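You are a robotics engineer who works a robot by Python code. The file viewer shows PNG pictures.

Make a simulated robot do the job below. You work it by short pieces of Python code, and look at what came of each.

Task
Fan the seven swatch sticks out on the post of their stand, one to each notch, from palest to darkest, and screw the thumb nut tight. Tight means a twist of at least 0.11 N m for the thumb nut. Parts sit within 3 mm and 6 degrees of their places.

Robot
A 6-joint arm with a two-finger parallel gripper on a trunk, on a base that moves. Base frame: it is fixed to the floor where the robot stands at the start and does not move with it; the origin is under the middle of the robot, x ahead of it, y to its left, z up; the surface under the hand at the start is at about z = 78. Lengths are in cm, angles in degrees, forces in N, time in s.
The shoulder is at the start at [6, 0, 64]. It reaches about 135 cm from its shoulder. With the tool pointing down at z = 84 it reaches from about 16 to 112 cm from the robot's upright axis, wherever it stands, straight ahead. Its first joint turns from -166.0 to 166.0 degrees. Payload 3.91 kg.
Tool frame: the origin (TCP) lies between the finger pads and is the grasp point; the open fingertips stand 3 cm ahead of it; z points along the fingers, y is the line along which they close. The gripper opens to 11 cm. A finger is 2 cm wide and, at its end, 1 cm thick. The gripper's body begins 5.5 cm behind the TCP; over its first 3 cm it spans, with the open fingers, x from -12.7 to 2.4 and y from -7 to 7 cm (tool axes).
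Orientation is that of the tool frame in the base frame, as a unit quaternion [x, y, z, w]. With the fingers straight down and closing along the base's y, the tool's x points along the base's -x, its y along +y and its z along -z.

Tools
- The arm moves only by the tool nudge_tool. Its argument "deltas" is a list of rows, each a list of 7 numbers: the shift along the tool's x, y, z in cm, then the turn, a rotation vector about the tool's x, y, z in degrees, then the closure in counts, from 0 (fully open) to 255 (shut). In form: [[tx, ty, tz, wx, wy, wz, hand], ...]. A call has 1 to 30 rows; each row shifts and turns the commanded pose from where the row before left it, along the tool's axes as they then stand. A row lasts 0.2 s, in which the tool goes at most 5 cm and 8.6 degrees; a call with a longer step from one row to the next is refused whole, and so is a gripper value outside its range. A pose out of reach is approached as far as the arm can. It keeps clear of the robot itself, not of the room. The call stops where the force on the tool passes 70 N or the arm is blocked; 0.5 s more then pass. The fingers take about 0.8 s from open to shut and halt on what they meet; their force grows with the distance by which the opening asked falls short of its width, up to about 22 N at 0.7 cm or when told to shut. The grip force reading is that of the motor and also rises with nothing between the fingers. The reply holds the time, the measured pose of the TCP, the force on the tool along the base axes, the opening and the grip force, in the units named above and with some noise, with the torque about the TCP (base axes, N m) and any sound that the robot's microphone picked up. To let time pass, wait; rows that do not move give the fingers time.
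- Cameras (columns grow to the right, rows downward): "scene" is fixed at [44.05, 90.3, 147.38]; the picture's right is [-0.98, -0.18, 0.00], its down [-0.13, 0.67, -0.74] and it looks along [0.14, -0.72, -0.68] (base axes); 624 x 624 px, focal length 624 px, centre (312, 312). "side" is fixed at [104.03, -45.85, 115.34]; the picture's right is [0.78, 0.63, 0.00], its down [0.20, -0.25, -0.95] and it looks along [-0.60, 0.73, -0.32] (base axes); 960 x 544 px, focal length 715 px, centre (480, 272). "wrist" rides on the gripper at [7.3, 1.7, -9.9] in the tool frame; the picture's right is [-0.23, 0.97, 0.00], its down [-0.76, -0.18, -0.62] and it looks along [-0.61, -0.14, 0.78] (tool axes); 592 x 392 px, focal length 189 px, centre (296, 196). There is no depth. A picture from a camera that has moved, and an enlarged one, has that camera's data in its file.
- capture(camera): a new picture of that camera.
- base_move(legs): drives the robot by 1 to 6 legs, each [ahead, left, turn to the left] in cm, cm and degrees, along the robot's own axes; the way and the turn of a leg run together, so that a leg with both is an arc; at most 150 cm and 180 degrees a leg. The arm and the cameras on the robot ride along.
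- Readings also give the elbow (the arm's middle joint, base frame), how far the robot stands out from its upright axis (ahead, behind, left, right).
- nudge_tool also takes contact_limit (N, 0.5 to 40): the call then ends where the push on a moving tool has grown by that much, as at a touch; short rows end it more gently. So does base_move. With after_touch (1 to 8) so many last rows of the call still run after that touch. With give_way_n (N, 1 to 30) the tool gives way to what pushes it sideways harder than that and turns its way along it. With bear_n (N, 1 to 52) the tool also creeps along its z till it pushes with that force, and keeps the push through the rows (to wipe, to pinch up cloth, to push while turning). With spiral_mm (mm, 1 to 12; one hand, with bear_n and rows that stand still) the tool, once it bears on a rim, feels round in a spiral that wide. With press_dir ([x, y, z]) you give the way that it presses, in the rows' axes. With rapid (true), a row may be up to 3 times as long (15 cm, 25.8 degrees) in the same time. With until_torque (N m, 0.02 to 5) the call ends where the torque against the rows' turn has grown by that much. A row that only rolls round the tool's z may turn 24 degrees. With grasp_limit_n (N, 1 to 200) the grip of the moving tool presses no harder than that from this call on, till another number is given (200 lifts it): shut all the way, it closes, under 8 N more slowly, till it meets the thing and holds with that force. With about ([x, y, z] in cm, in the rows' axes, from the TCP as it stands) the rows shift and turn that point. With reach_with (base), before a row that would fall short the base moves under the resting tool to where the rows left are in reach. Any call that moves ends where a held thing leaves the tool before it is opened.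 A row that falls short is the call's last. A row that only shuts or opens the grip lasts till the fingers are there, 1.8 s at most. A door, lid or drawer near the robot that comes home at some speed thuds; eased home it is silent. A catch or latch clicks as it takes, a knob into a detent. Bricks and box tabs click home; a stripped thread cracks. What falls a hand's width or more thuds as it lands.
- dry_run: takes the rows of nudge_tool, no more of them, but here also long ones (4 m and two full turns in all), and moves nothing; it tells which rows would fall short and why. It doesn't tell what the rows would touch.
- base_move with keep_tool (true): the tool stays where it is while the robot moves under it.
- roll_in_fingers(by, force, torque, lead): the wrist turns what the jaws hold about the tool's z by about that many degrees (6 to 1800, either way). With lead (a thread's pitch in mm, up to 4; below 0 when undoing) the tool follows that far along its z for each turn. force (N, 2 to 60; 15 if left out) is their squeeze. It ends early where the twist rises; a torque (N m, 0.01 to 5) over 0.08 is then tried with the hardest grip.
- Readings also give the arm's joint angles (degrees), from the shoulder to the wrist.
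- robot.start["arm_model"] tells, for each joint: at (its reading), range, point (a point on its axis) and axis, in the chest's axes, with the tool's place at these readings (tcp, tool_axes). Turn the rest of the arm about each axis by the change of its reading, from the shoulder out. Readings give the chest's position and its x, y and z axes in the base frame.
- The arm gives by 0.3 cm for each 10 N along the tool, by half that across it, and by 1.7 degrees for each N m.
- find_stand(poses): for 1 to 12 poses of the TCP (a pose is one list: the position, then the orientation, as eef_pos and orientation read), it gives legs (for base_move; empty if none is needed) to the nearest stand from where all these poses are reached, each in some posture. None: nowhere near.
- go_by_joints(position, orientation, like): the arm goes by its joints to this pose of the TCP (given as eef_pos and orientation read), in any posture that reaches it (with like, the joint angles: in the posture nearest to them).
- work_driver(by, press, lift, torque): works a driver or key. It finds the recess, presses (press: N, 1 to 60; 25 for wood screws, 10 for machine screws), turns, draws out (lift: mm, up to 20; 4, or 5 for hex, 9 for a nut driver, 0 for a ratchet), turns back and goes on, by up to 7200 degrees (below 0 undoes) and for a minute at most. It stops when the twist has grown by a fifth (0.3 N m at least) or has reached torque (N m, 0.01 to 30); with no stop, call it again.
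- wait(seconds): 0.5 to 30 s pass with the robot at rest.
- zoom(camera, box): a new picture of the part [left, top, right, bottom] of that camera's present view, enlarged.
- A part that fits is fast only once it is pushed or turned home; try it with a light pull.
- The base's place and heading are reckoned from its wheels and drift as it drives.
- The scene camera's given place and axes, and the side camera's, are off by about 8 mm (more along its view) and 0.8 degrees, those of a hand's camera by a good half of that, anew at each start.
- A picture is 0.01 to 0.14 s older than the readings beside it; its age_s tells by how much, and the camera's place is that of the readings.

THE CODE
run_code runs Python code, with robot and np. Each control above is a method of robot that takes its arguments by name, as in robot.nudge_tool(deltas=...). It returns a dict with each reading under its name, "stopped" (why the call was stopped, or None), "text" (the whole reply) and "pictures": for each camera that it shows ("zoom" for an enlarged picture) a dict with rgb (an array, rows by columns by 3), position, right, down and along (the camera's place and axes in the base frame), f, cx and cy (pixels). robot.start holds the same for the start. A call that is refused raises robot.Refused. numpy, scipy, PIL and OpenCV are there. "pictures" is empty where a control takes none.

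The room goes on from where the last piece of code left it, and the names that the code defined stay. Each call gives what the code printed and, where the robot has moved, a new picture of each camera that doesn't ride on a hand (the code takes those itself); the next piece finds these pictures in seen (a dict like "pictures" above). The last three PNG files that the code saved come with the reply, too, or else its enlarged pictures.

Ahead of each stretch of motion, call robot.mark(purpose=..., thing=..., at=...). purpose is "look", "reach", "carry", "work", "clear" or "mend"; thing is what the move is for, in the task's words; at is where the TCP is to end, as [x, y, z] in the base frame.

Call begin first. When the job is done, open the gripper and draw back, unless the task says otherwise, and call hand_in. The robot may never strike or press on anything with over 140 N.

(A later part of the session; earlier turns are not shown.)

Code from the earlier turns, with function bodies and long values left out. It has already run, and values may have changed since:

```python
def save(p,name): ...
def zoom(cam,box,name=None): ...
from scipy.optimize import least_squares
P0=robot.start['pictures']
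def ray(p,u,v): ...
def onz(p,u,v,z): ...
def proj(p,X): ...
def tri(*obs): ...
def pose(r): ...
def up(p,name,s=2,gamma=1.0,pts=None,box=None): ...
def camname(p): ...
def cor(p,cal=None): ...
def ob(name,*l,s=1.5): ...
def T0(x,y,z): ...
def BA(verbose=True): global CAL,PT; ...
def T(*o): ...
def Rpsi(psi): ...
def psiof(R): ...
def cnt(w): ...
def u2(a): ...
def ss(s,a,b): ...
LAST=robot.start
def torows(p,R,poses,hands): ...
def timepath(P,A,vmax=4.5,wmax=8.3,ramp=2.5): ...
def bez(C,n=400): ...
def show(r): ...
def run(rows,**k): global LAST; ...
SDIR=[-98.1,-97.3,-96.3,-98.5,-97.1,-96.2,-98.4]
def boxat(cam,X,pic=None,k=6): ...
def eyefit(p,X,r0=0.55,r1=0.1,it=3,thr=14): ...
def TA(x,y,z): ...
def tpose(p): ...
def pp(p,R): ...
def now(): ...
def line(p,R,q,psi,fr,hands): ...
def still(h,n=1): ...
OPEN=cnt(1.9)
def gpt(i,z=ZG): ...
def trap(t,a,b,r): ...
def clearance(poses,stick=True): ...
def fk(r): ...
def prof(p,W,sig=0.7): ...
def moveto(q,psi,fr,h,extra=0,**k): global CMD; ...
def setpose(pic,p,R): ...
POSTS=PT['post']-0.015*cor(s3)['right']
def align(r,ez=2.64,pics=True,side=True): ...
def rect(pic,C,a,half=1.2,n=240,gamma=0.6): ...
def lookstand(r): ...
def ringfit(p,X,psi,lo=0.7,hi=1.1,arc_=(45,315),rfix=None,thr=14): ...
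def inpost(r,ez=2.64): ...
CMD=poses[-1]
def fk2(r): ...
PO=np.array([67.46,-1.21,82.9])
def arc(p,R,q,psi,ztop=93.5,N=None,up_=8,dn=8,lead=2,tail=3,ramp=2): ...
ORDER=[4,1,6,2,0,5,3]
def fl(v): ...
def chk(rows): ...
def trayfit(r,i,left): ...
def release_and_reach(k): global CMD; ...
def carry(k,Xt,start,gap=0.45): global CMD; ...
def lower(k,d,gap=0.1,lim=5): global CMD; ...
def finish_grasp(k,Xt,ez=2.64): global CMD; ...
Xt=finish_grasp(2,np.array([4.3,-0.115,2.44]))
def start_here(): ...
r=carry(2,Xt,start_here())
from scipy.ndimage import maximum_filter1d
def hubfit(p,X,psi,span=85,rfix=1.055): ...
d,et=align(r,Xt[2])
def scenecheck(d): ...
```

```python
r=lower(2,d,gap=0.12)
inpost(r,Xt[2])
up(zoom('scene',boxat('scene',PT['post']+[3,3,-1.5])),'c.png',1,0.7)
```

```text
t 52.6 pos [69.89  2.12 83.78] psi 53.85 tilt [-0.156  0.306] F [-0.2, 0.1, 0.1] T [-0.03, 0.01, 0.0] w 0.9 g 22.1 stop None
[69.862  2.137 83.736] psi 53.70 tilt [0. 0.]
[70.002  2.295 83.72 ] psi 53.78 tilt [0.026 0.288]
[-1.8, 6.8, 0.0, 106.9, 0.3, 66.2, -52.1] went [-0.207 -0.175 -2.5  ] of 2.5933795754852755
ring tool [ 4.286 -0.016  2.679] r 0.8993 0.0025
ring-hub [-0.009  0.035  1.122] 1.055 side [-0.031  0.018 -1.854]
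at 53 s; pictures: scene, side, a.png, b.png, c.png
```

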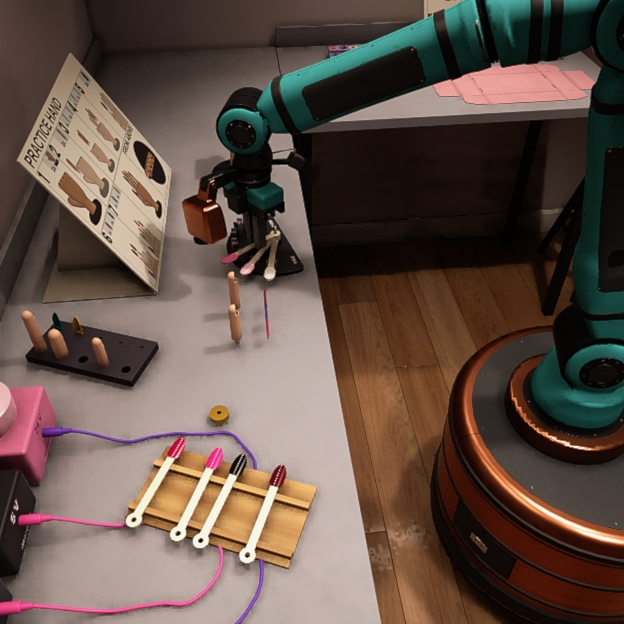

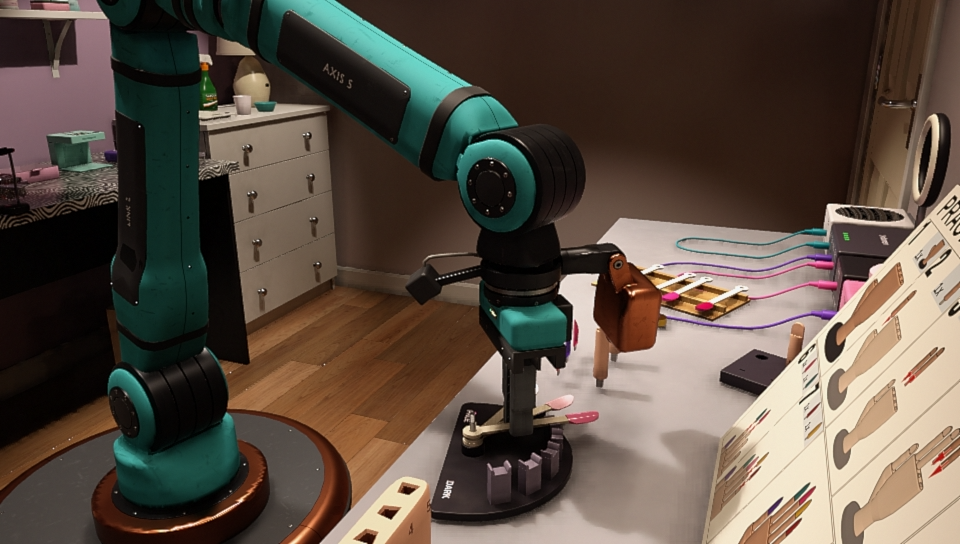

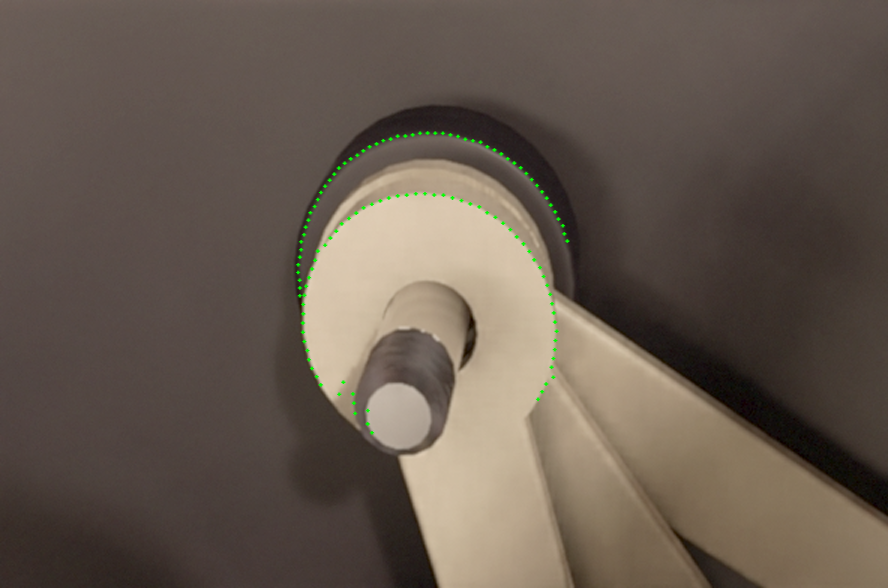

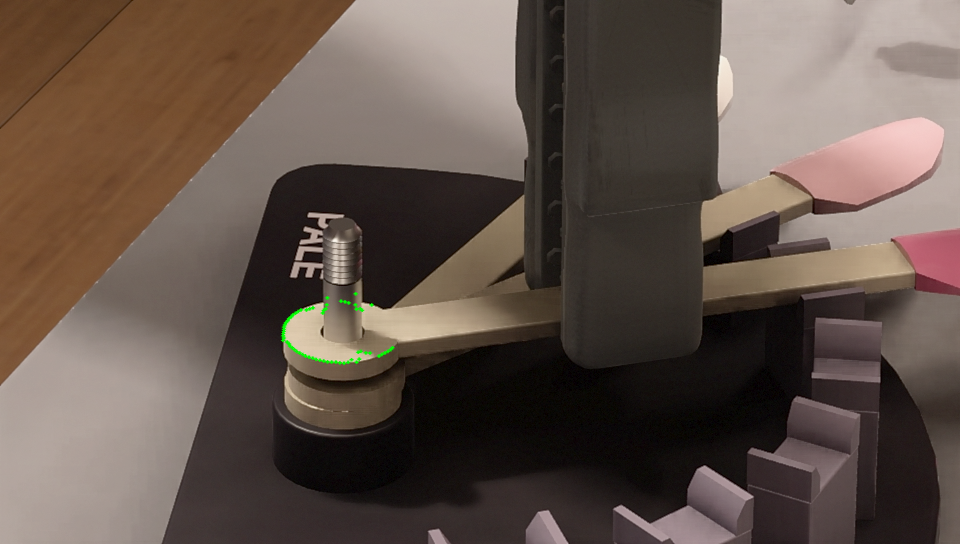

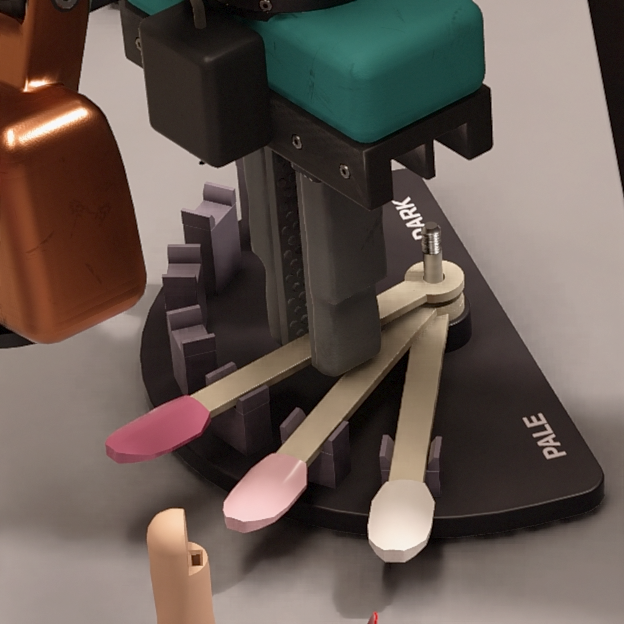

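```python
CMD=(fk2(LAST)[0]*[0,0,1]+(CMD[0]*0.5+fk2(LAST)[0]*0.5)*[1,1,0],CMD[1]);ZG=82.15
Xt=release_and_reach(3)
```

```text
26 rows, max step [3.24 7.9 ]
clear 3.238725527835912
t 53.1 pos [69.93  2.11 83.75] psi 53.75 tilt [0.357 0.309] F [0.6, -0.6, 0.3] T [0.02, -0.03, 0.03] w 1.89 g 0.1 stop None
t 59.3 pos [64.93 53.38 82.05] psi -96.16 tilt [-0.085 -0.077] F [-1.0, -0.3, -0.1] T [-0.01, 0.02, 0.0] w 1.89 g 0.0 stop None
[65.075 53.427 82.15 ] psi -96.41 tilt [0. 0.]
[65.089 53.417 82.079] psi -96.30 tilt [-0.001 -0.067]
eye in tool [4.173 0.081 2.446] by FK [4.172 0.081 2.451] [0.335 0.335 0.334]
at 59 s; pictures: scene, side, a.png, b.png, c.png
```

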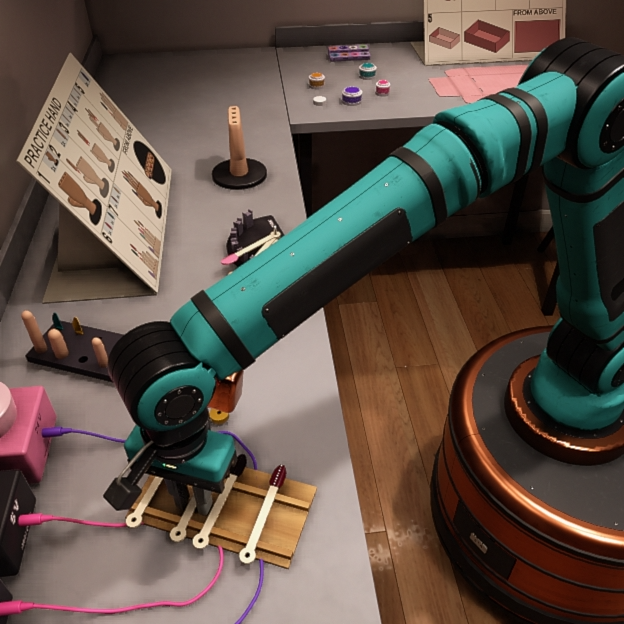

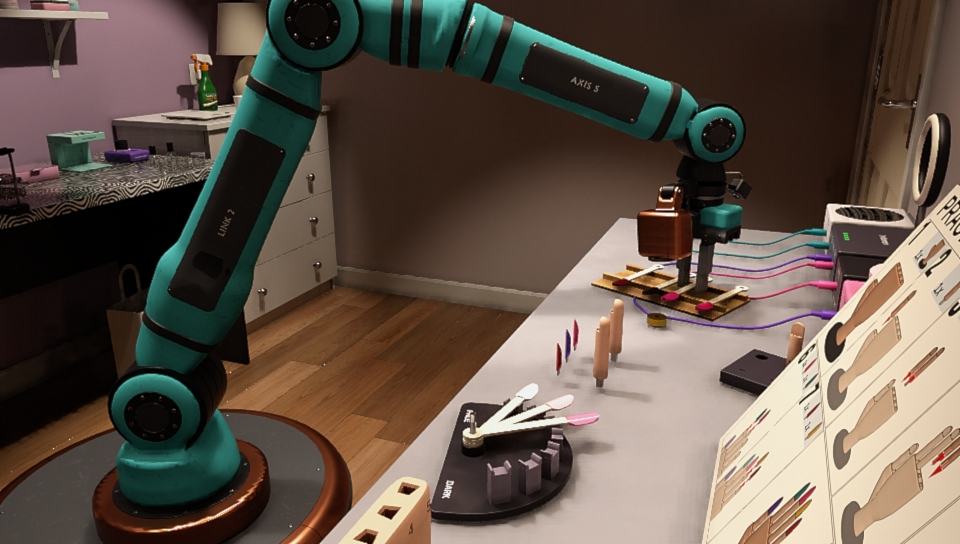

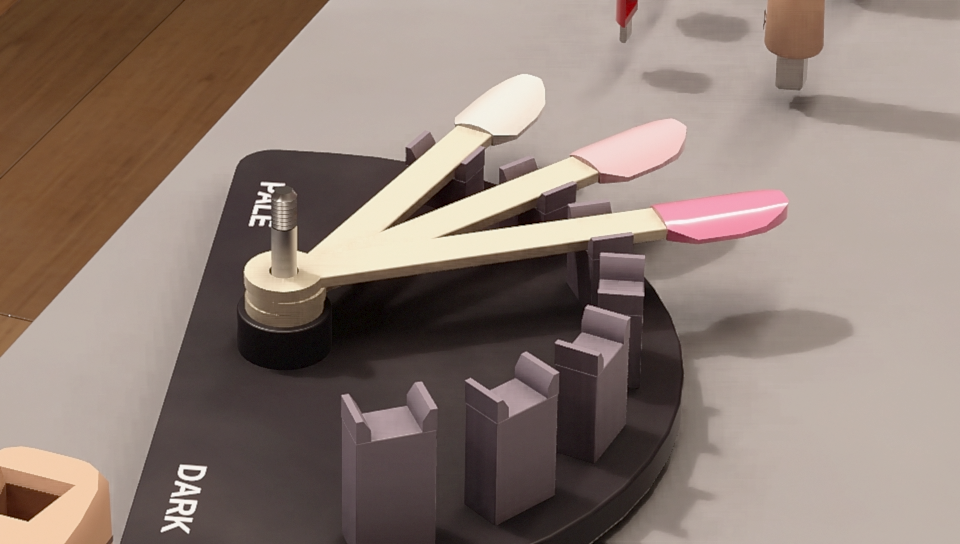

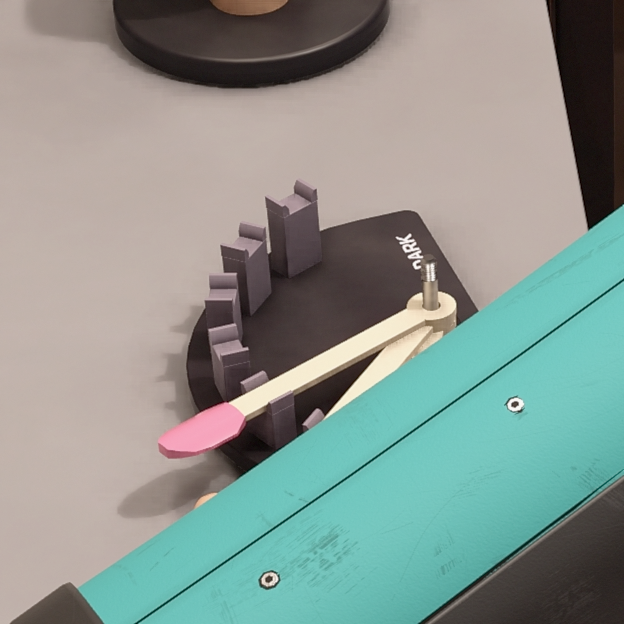

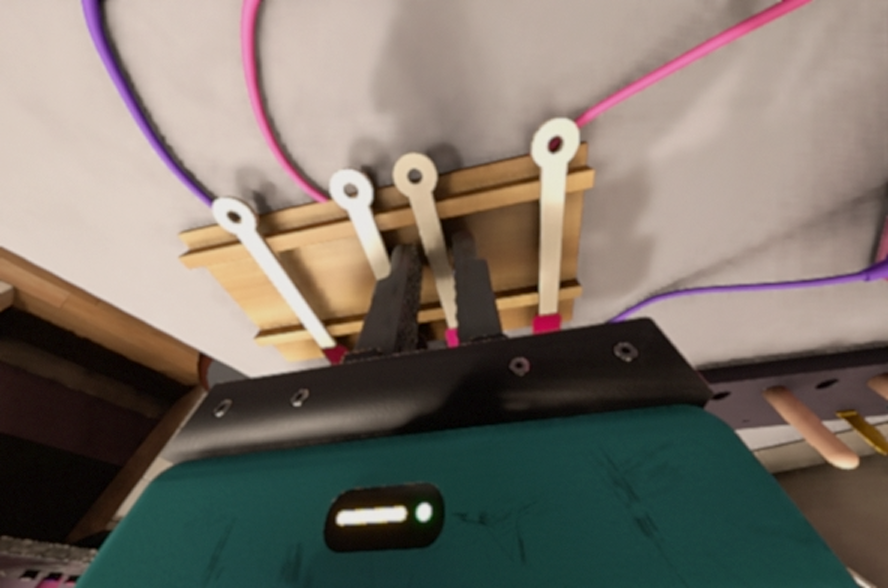

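```python
Xt=finish_grasp(3,Xt,2.61)
assert 0.8<LAST['gripper_width']<1.0
def start_here():
    p,R=fk2(LAST);return (p+[0.12,0.08,0],CMD[1])
r=carry(3,Xt,start_here())
d,et=align(r,Xt[2]);scenecheck(d)
```

```text
dy 0.07 dz -0.16 dpsi -0.10
t 60.2 pos [64.95 53.31 82.23] psi -96.32 tilt [ 0.238 -0.094] F [0.1, 0.1, -0.2] T [-0.03, 0.03, 0.02] w 0.92 g 21.8 stop None
[65.148 53.419 82.314] psi -96.41 tilt [0. 0.]
[65.212 53.391 82.223] psi -96.30 tilt [ 0.484 -0.001]
[-42.2, 21.5, 0.0, 88.4, -0.3, 69.6, 138.6]
eye in tool [ 4.217 -0.022  2.599] by FK [ 4.215 -0.023  2.604] [0.336 0.335 0.334]
23 rows, max step [4.02 8.01]
clear 3.6620201844842484
t 65.6 pos [70.79  0.83 86.3 ] psi 31.80 tilt [-0.031  0.11 ] F [0.2, 0.3, 0.5] T [0.0, 0.02, 0.01] w 0.92 g 21.7 stop None
[71.047  1.006 86.249] psi 31.70 tilt [0. 0.]
[70.943  1.02  86.257] psi 31.76 tilt [0.033 0.11 ]
[-0.7, 6.9, 0.0, 104.0, 0.1, 69.0, -31.1]
eye tool [ 4.202 -0.011  2.599] rad 0.3368 0.0022 hub r 1.055 0.0031
eye-post wrist [-0.139  0.004  0.807]  post robot frame [67.516 -1.201 82.845]
side [-0.146 -0.002  0.803] r 0.336 0.0021
two fixed cameras [-0.13   0.003  0.799] 0.02 0.331
at 66 s; pictures: scene, side, a.png, b.png, c.png
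```

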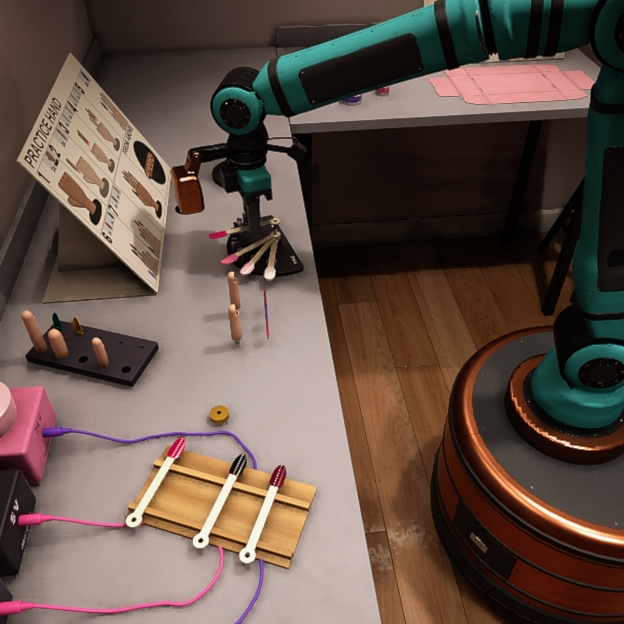

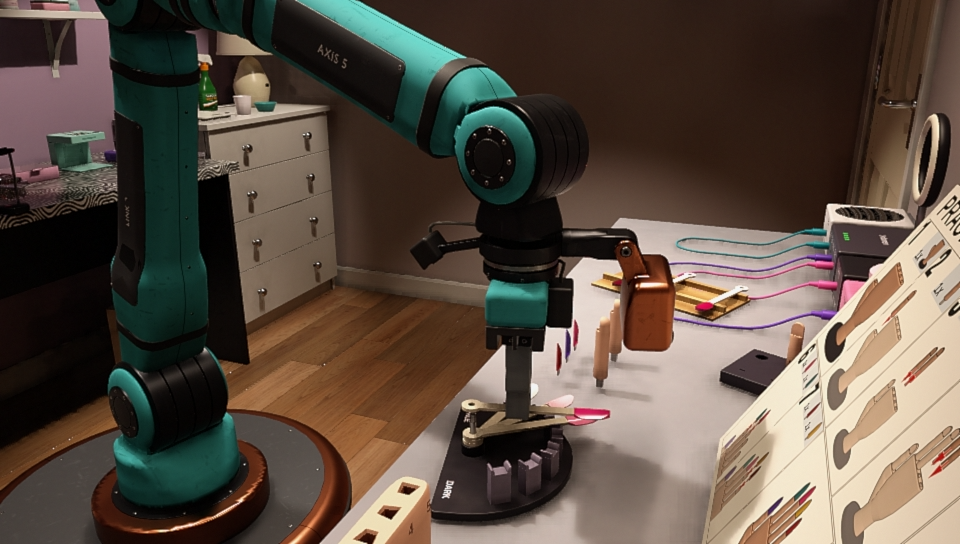

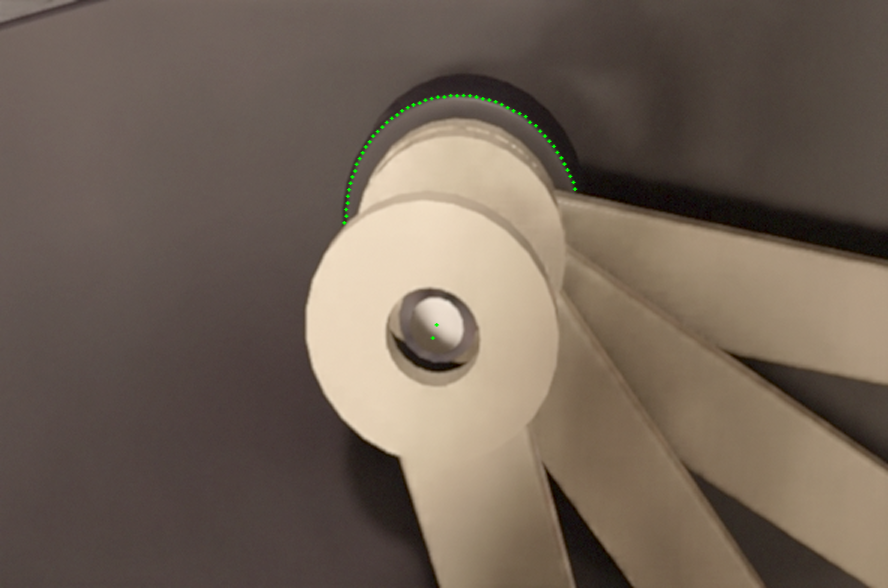

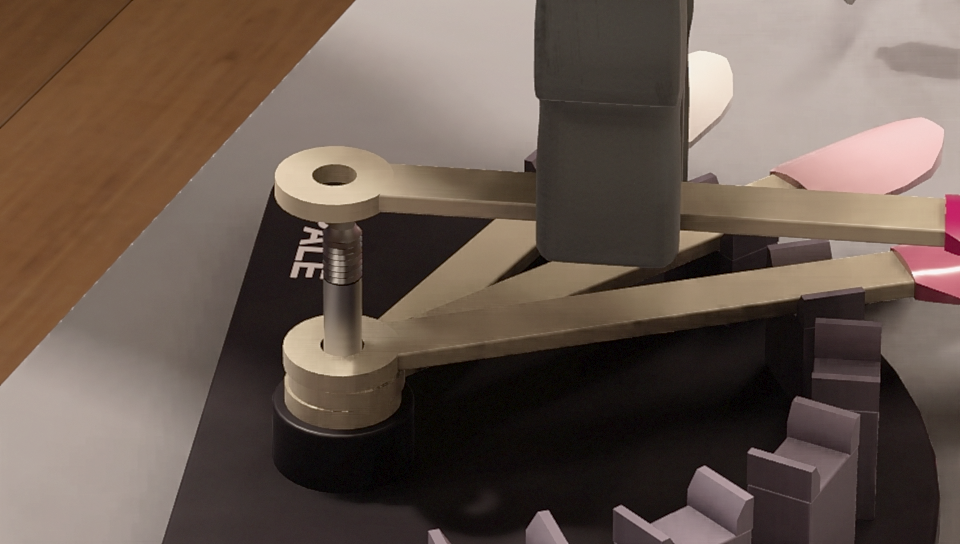

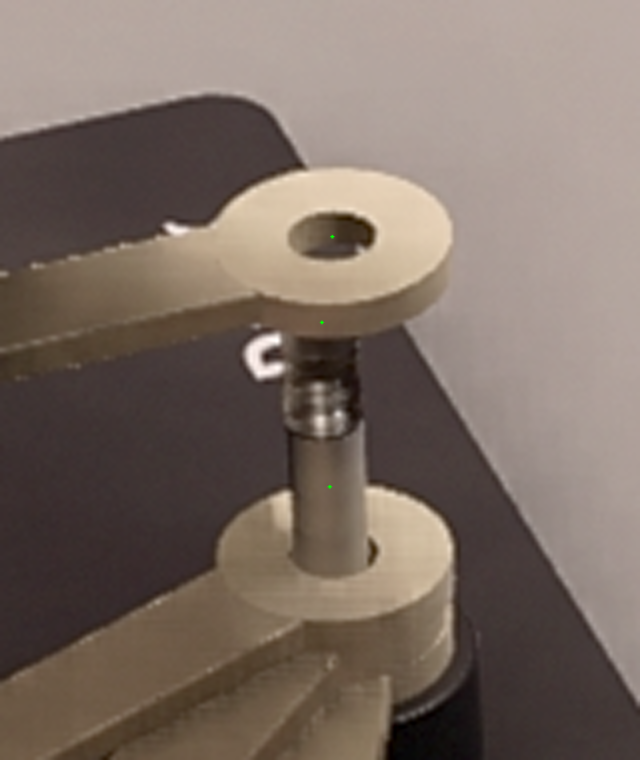

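```python
r=lower(3,d,gap=0.16)
inpost(r,Xt[2])
up(zoom('scene',boxat('scene',PT['post']+[4,3,-1.5])),'c.png',1,0.7)
```

```text
t 67.5 pos [71.06  0.92 83.93] psi 31.58 tilt [-0.11  -0.031] F [-1.5, -1.3, 0.4] T [-0.03, 0.07, -0.02] w 0.92 g 21.7 stop None
[71.19   1.005 83.804] psi 31.70 tilt [0. 0.]
[71.163  1.103 83.967] psi 31.80 tilt [-0.06   0.016]
[-0.8, 7.8, 0.0, 105.4, 0.0, 66.8, -31.0] went [ 0.22   0.083 -2.29 ] of 2.445065329142003
ring tool [ 4.193 -0.014  2.599] r 0.8973 0.0032
ring-hub [-0.091  0.095  1.471] 1.055 side [-0.042  0.135 -1.631]
at 68 s; pictures: scene, side, a.png, b.png, c.png
```

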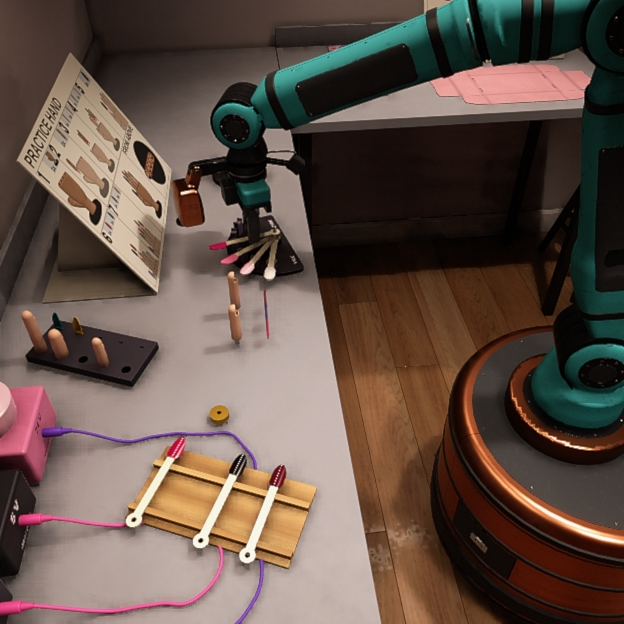

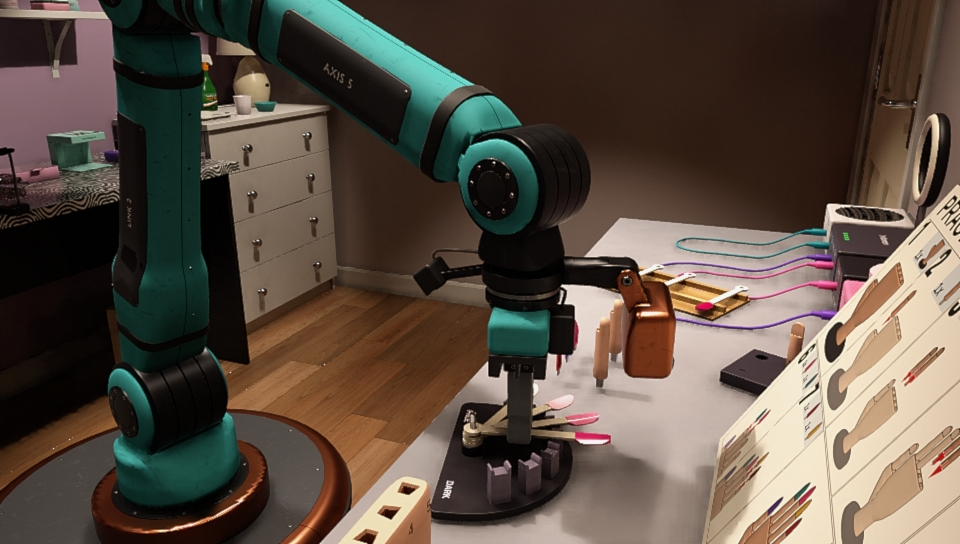

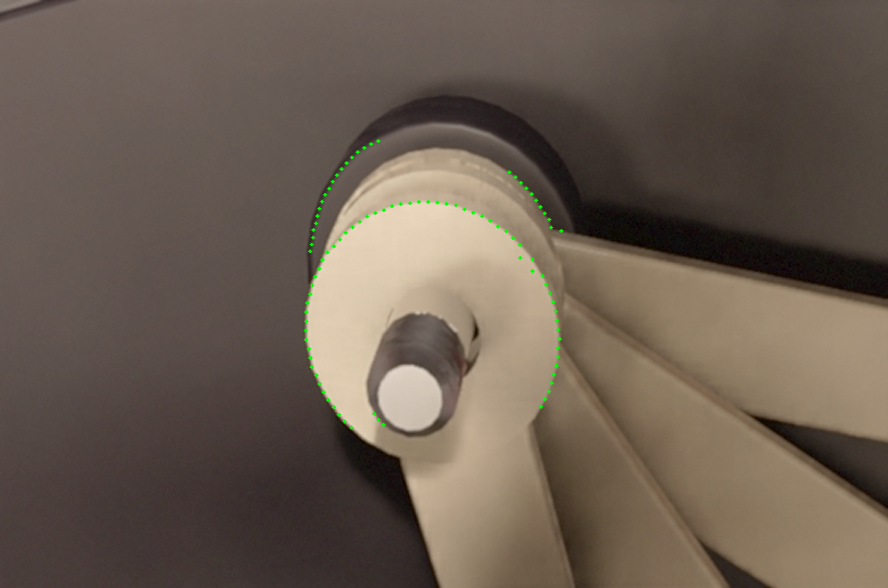

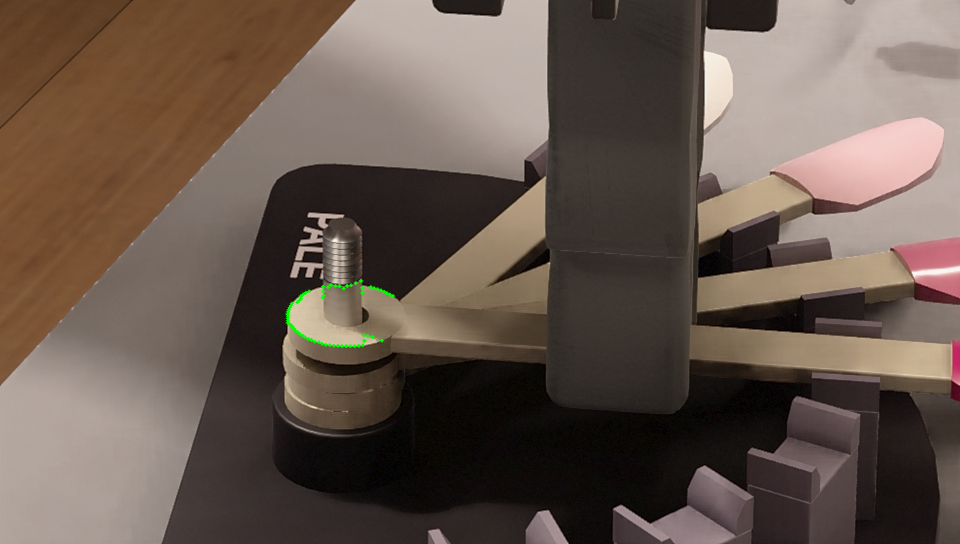

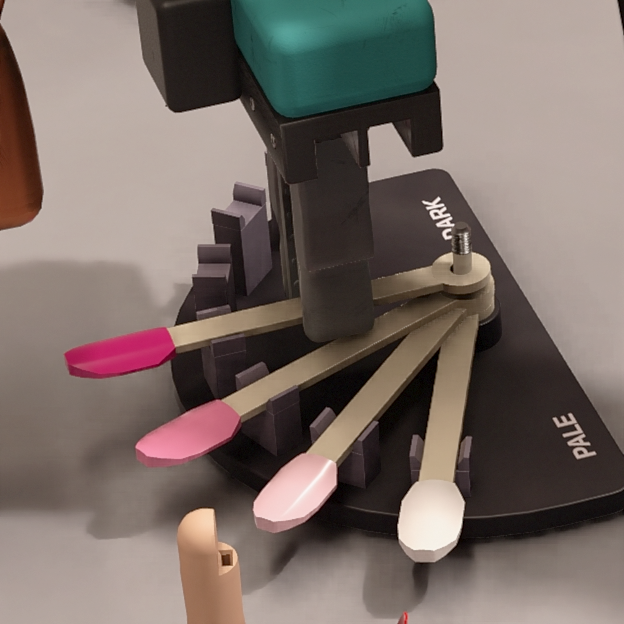

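```python
CMD=((CMD[0]+fk2(LAST)[0])/2,CMD[1]);ZG=82.27
Xt=release_and_reach(4)
```

```text
23 rows, max step [3.89 8.12]
clear 3.6620201844842484
t 68.1 pos [71.04  0.92 83.96] psi 31.69 tilt [0.22  0.063] F [-0.6, -0.1, -0.4] T [0.01, 0.0, 0.03] w 1.91 g 0.2 stop None
t 73.2 pos [70.47 52.66 82.37] psi -97.70 tilt [0. 0.] F [-0.4, 0.2, -0.8] T [0.05, 0.02, 0.02] w 1.91 g 0.0 stop None
[70.669 52.709 82.27 ] psi -98.22 tilt [0. 0.]
[70.446 52.621 82.321] psi -97.80 tilt [ 0.062 -0.008]
eye in tool [4.365 0.257 2.708] by FK [4.366 0.258 2.701] [0.334]
at 73 s; pictures: scene, side, a.png, b.png, c.png
```

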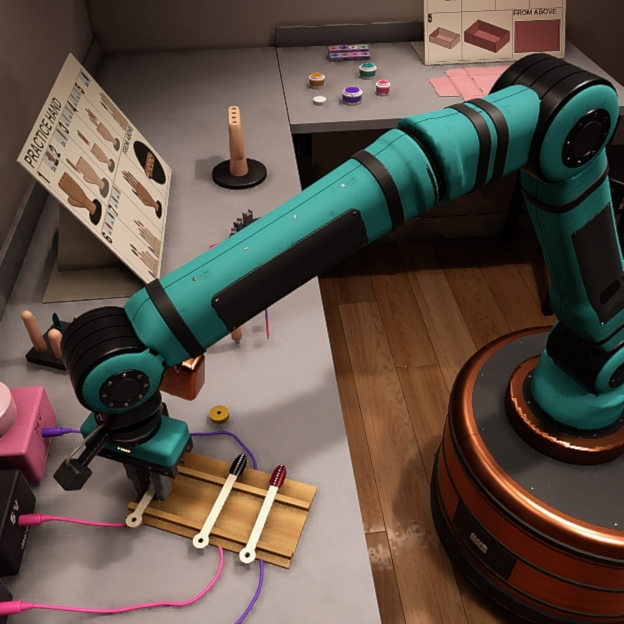

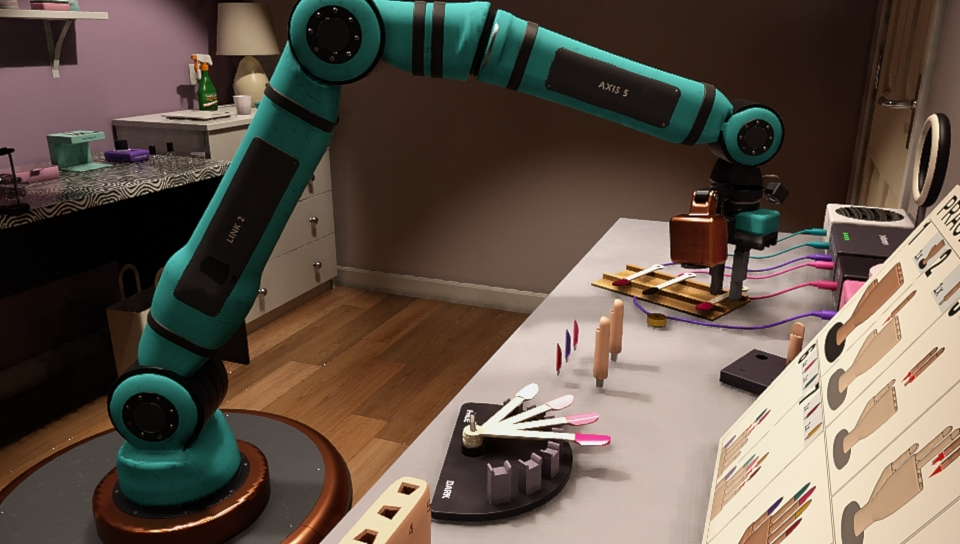

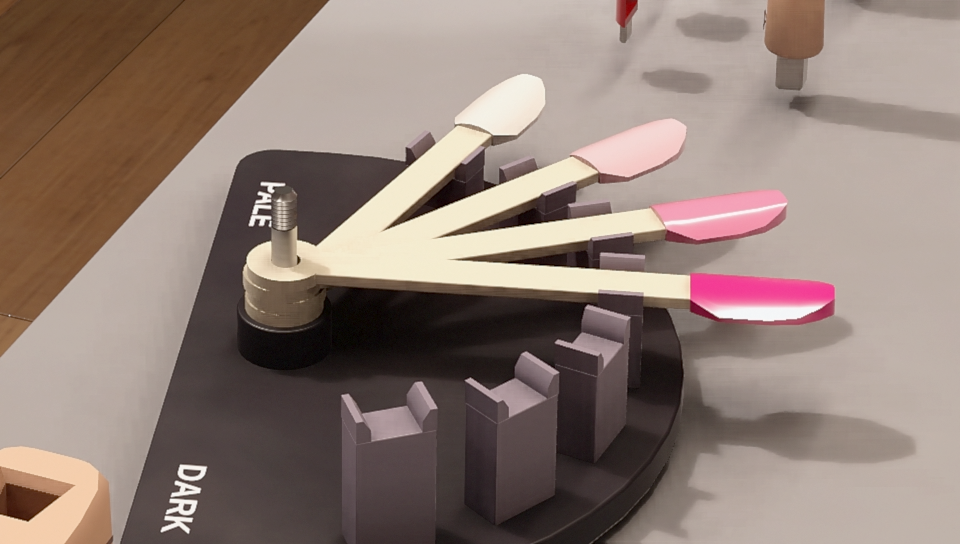

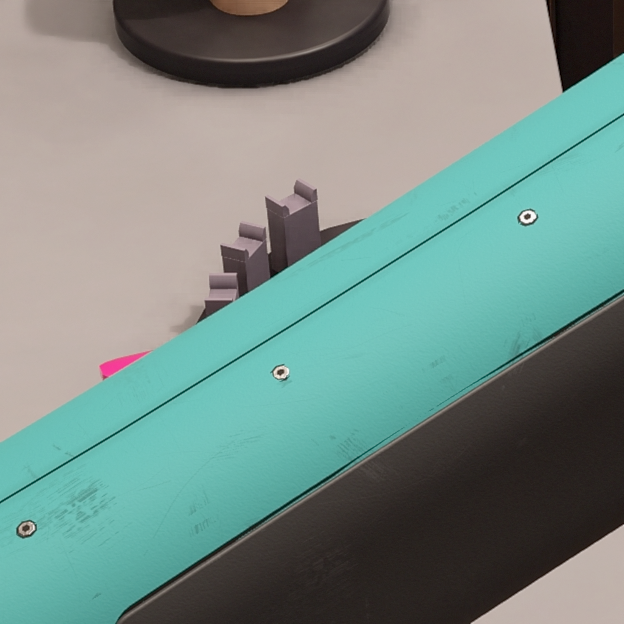

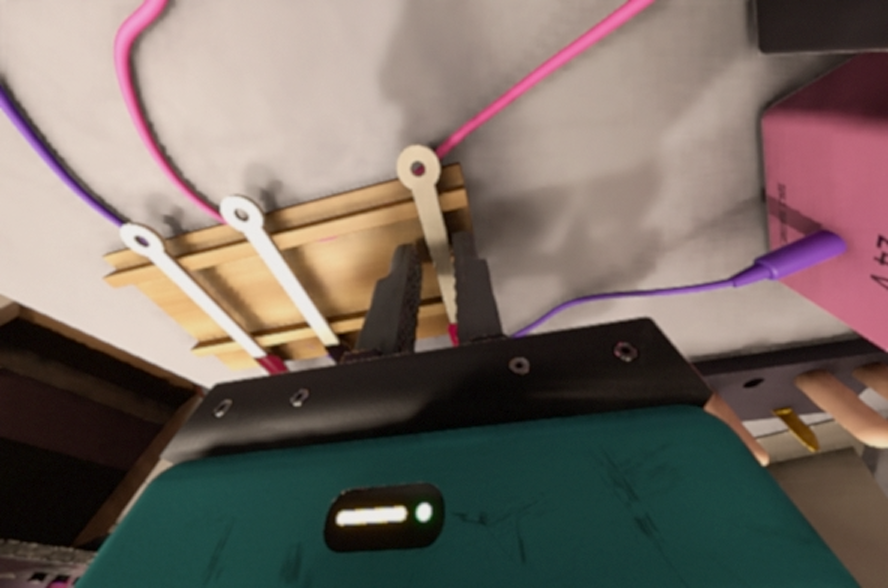

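```python
print('card corner',T((P0['scene'],158,293),(P0['side'],722,435)))
Xt=finish_grasp(4,Xt)
assert 0.8<LAST['gripper_width']<1.0
def start_here():
    p,R=fk2(LAST);return (p+[0.06,0.06,0],CMD[1])
r=carry(4,Xt,start_here())
d,et=align(r,Xt[2]);scenecheck(d)
```

```text
card corner (array([83.823, 16.144, 78.851]), 0.13)
dy 0.23 dz 0.07 dpsi -0.42
t 74.6 pos [70.13 52.37 82.42] psi -97.70 tilt [-0.075  0.086] F [0.3, -0.2, 0.0] T [0.0, -0.03, 0.02] w 0.88 g 21.9 stop None
[70.669 52.709 82.27 ] psi -98.22 tilt [0. 0.]
[70.374 52.562 82.383] psi -97.80 tilt [ 0.068 -0.002]
[-39.3, 24.8, 0.0, 83.2, 0.0, 71.8, 137.1]
eye in tool [ 5.257  0.937 -1.069] by FK [4.373 0.448 2.764] [0.479]
22 rows, max step [4.32 7.19]
clear 3.6620201844842484
t 79.6 pos [72.67 -0.58 83.62] psi 10.21 tilt [ 0.695 -0.053] F [3.5, -1.3, 30.5] T [0.02, -0.04, 0.2] w 0.93 g 21.9 stop None
[72.642 -0.324 82.581] psi 9.70 tilt [0. 0.]
[72.909 -0.395 83.508] psi 10.19 tilt [0.626 0.016]
[0.5, 9.4, 0.0, 104.0, 0.0, 66.0, -10.7]
Traceback (most recent call last):
  File "code36", line 7, in <module>
    d,et=align(r,Xt[2]);scenecheck(d)
         ~~~~~^^^^^^^^^
  File "code19", line 15, in align
    Xe,rad,e,uve,_=eyefit(w,X0);et=R.T@(Xe-p)
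                   ~~~~~~^^^^^^
  File "code11", line 19, in eyefit
    s=least_squares(lambda c:np.hypot(*(E[:,:2]-c[:2]).T)-c[2],[X[0],X[1],.33],loss='soft_l1',f_scale=.005)
  File "code11", line 19, in <lambda>
    s=least_squares(lambda c:np.hypot(*(E[:,:2]-c[:2]).T)-c[2],[X[0],X[1],.33],loss='soft_l1',f_scale=.005)
                                        ~^^^^^^
IndexError: too many indices for array: array is 1-dimensional, but 2 were indexed
at 80 s; pictures: scene, side, c.png
```

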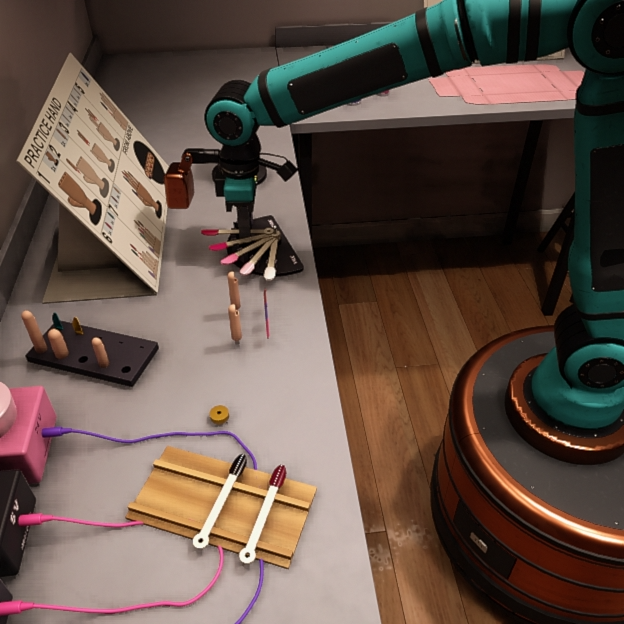

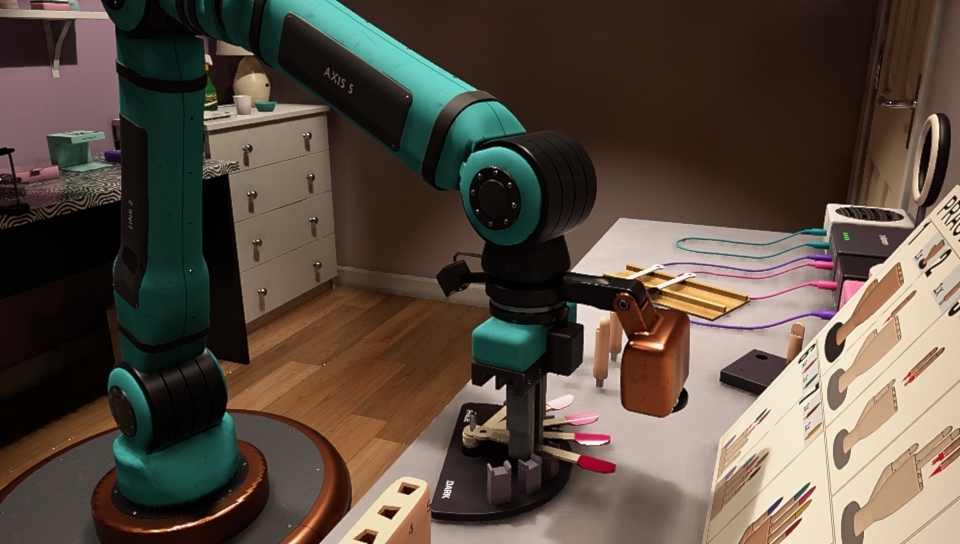

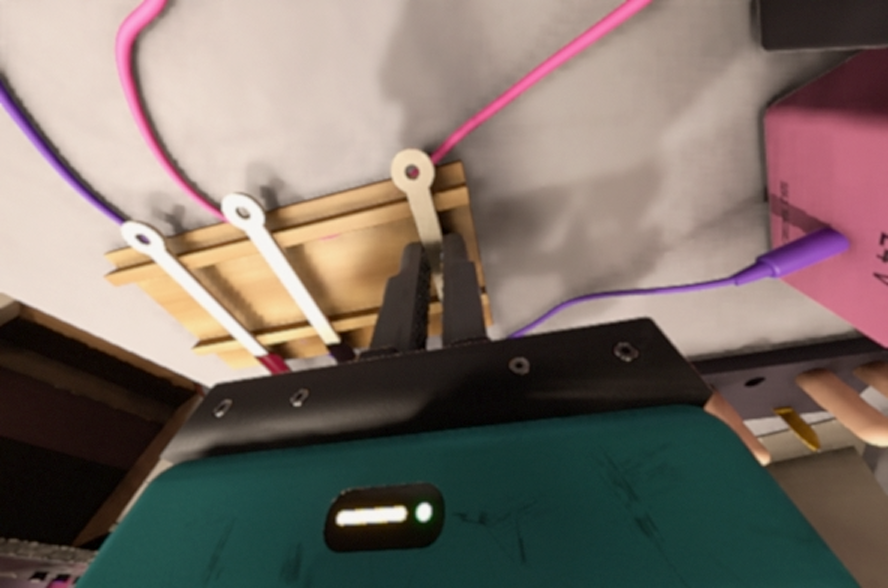

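```python
print(LAST['text'])
w,s=lookstand(LAST)
up(zoom('side',boxat('side',PT['post']+[5,1,-1.5],k=4.5)),'b.png',1,0.7)
up(zoom('scene',boxat('scene',PT['post']+[5,2,-1.5])),'c.png',1.5,0.7)
```

```text
t: 79.6
eef_pos: [72.67, -0.58, 83.62]
orientation: [-0.089, 0.996, -0.001, 0.006]
force: [3.5, -1.3, 30.5]
torque: [0.02, -0.04, 0.2]
gripper_width: 0.93
grip_force: 21.9
joint angles: [0.5, 9.4, 0.0, 104.0, 0.0, 66.0, -10.7]
elbow: [20.23, -0.08, 121.4]
joints allow a turn about the tool's z of: [180.0, -160.0]
robot x, y, heading: [-0.32, 0.05, 0.2]
stands out: [85.7, 30.5, 30.5, 30.5]
chest position: [6.21, -0.03, 64.11]
chest axes: [[1.0, -0.0002, -0.002], [0.0002, 1.0, 0.0001], [0.002, -0.0001, 1.0]]
at 80 s; pictures: a.png, b.png, c.png
```

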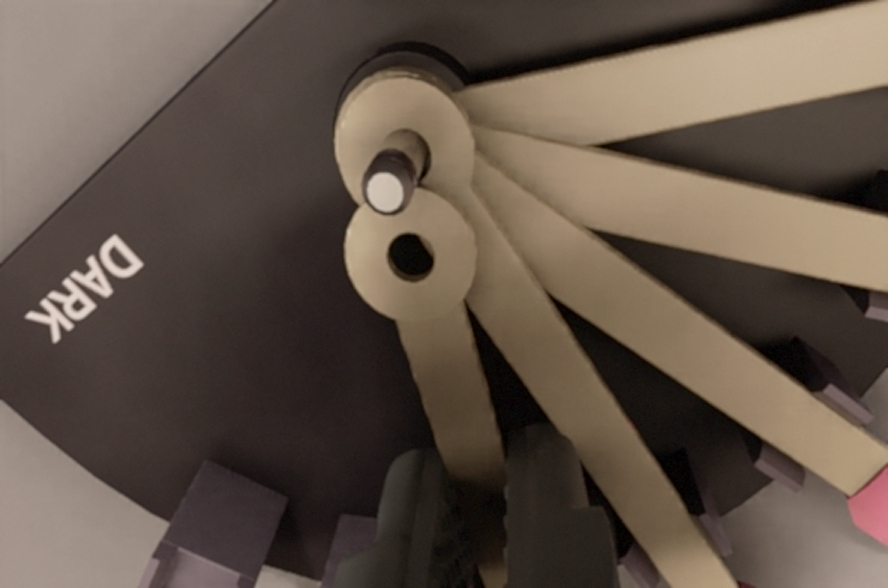

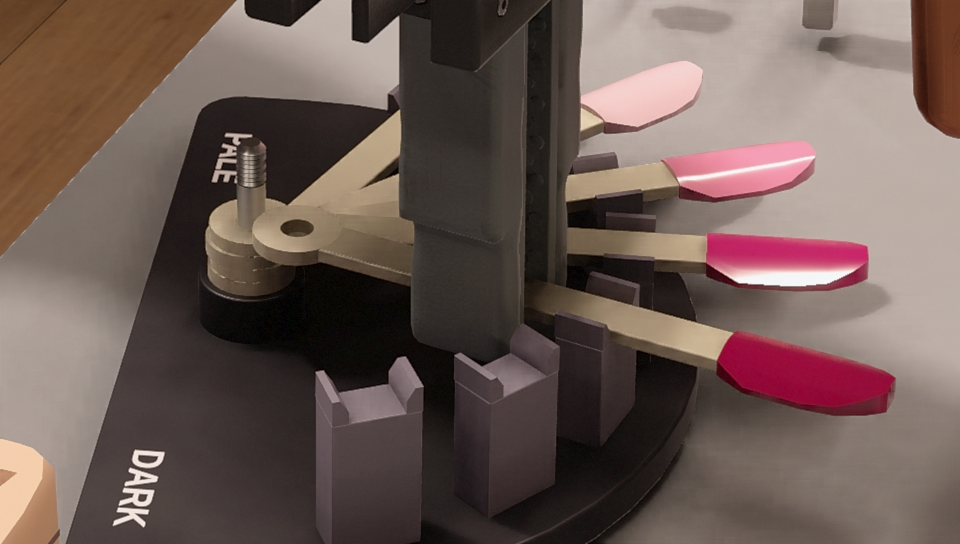

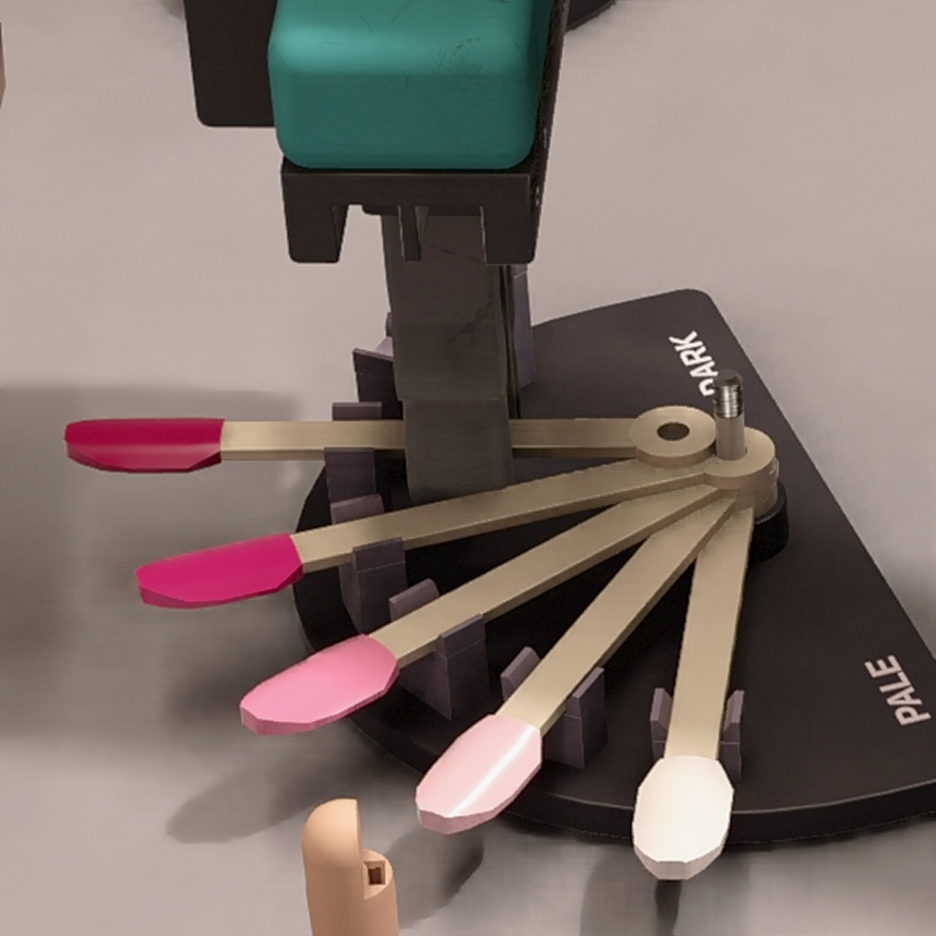

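```python
e=zoom('scene',boxat('scene',PT['post']+[2,2,-1.5]));s=zoom('side',boxat('side',PT['post']+[1.5,1.5,-1]))
X0=POSTS+1.25*u2(9.7)+[0,0,-1.5]
a=eyefit(e,X0);b=eyefit(s,X0);X,err=T((e,*a[3]),(s,*b[3]));print(X-POSTS,err,a[1],b[1])
p,R=fk2(LAST);c=setpose(robot.capture(camera='wrist')['pictures']['wrist'],p,R)
X0=p+R@[4.25,0,2.1];w=setpose(zoom('wrist',boxat('wrist',X0,c)),p,R);Xe,rad,er,uve,_=eyefit(w,X0);o=cor(w)['position'];print(R.T@(Xe-p),rad,er,'scaled',R.T@(o+(Xe-o)*0.3355/rad-p))
for pic,nm in((e,'a.png'),(s,'b.png')):
    u,v=proj(cor(pic),POSTS).astype(int);up(pic,nm,4,0.7,pts=[proj(cor(pic),X),proj(cor(pic),POSTS),proj(cor(pic),POSTS-[0,0,1.2])],box=(u-110,v-40,u+130,v+150))
```

```text
[ 1.198 -0.001 -1.528] 0.01 0.33062256522404887 0.3371470021323344
[ 4.265 -0.052  2.1  ] 0.33296189518992414 0.0017446031075692148 scaled [ 4.241 -0.068  2.192]
at 80 s; pictures: a.png, b.png
```

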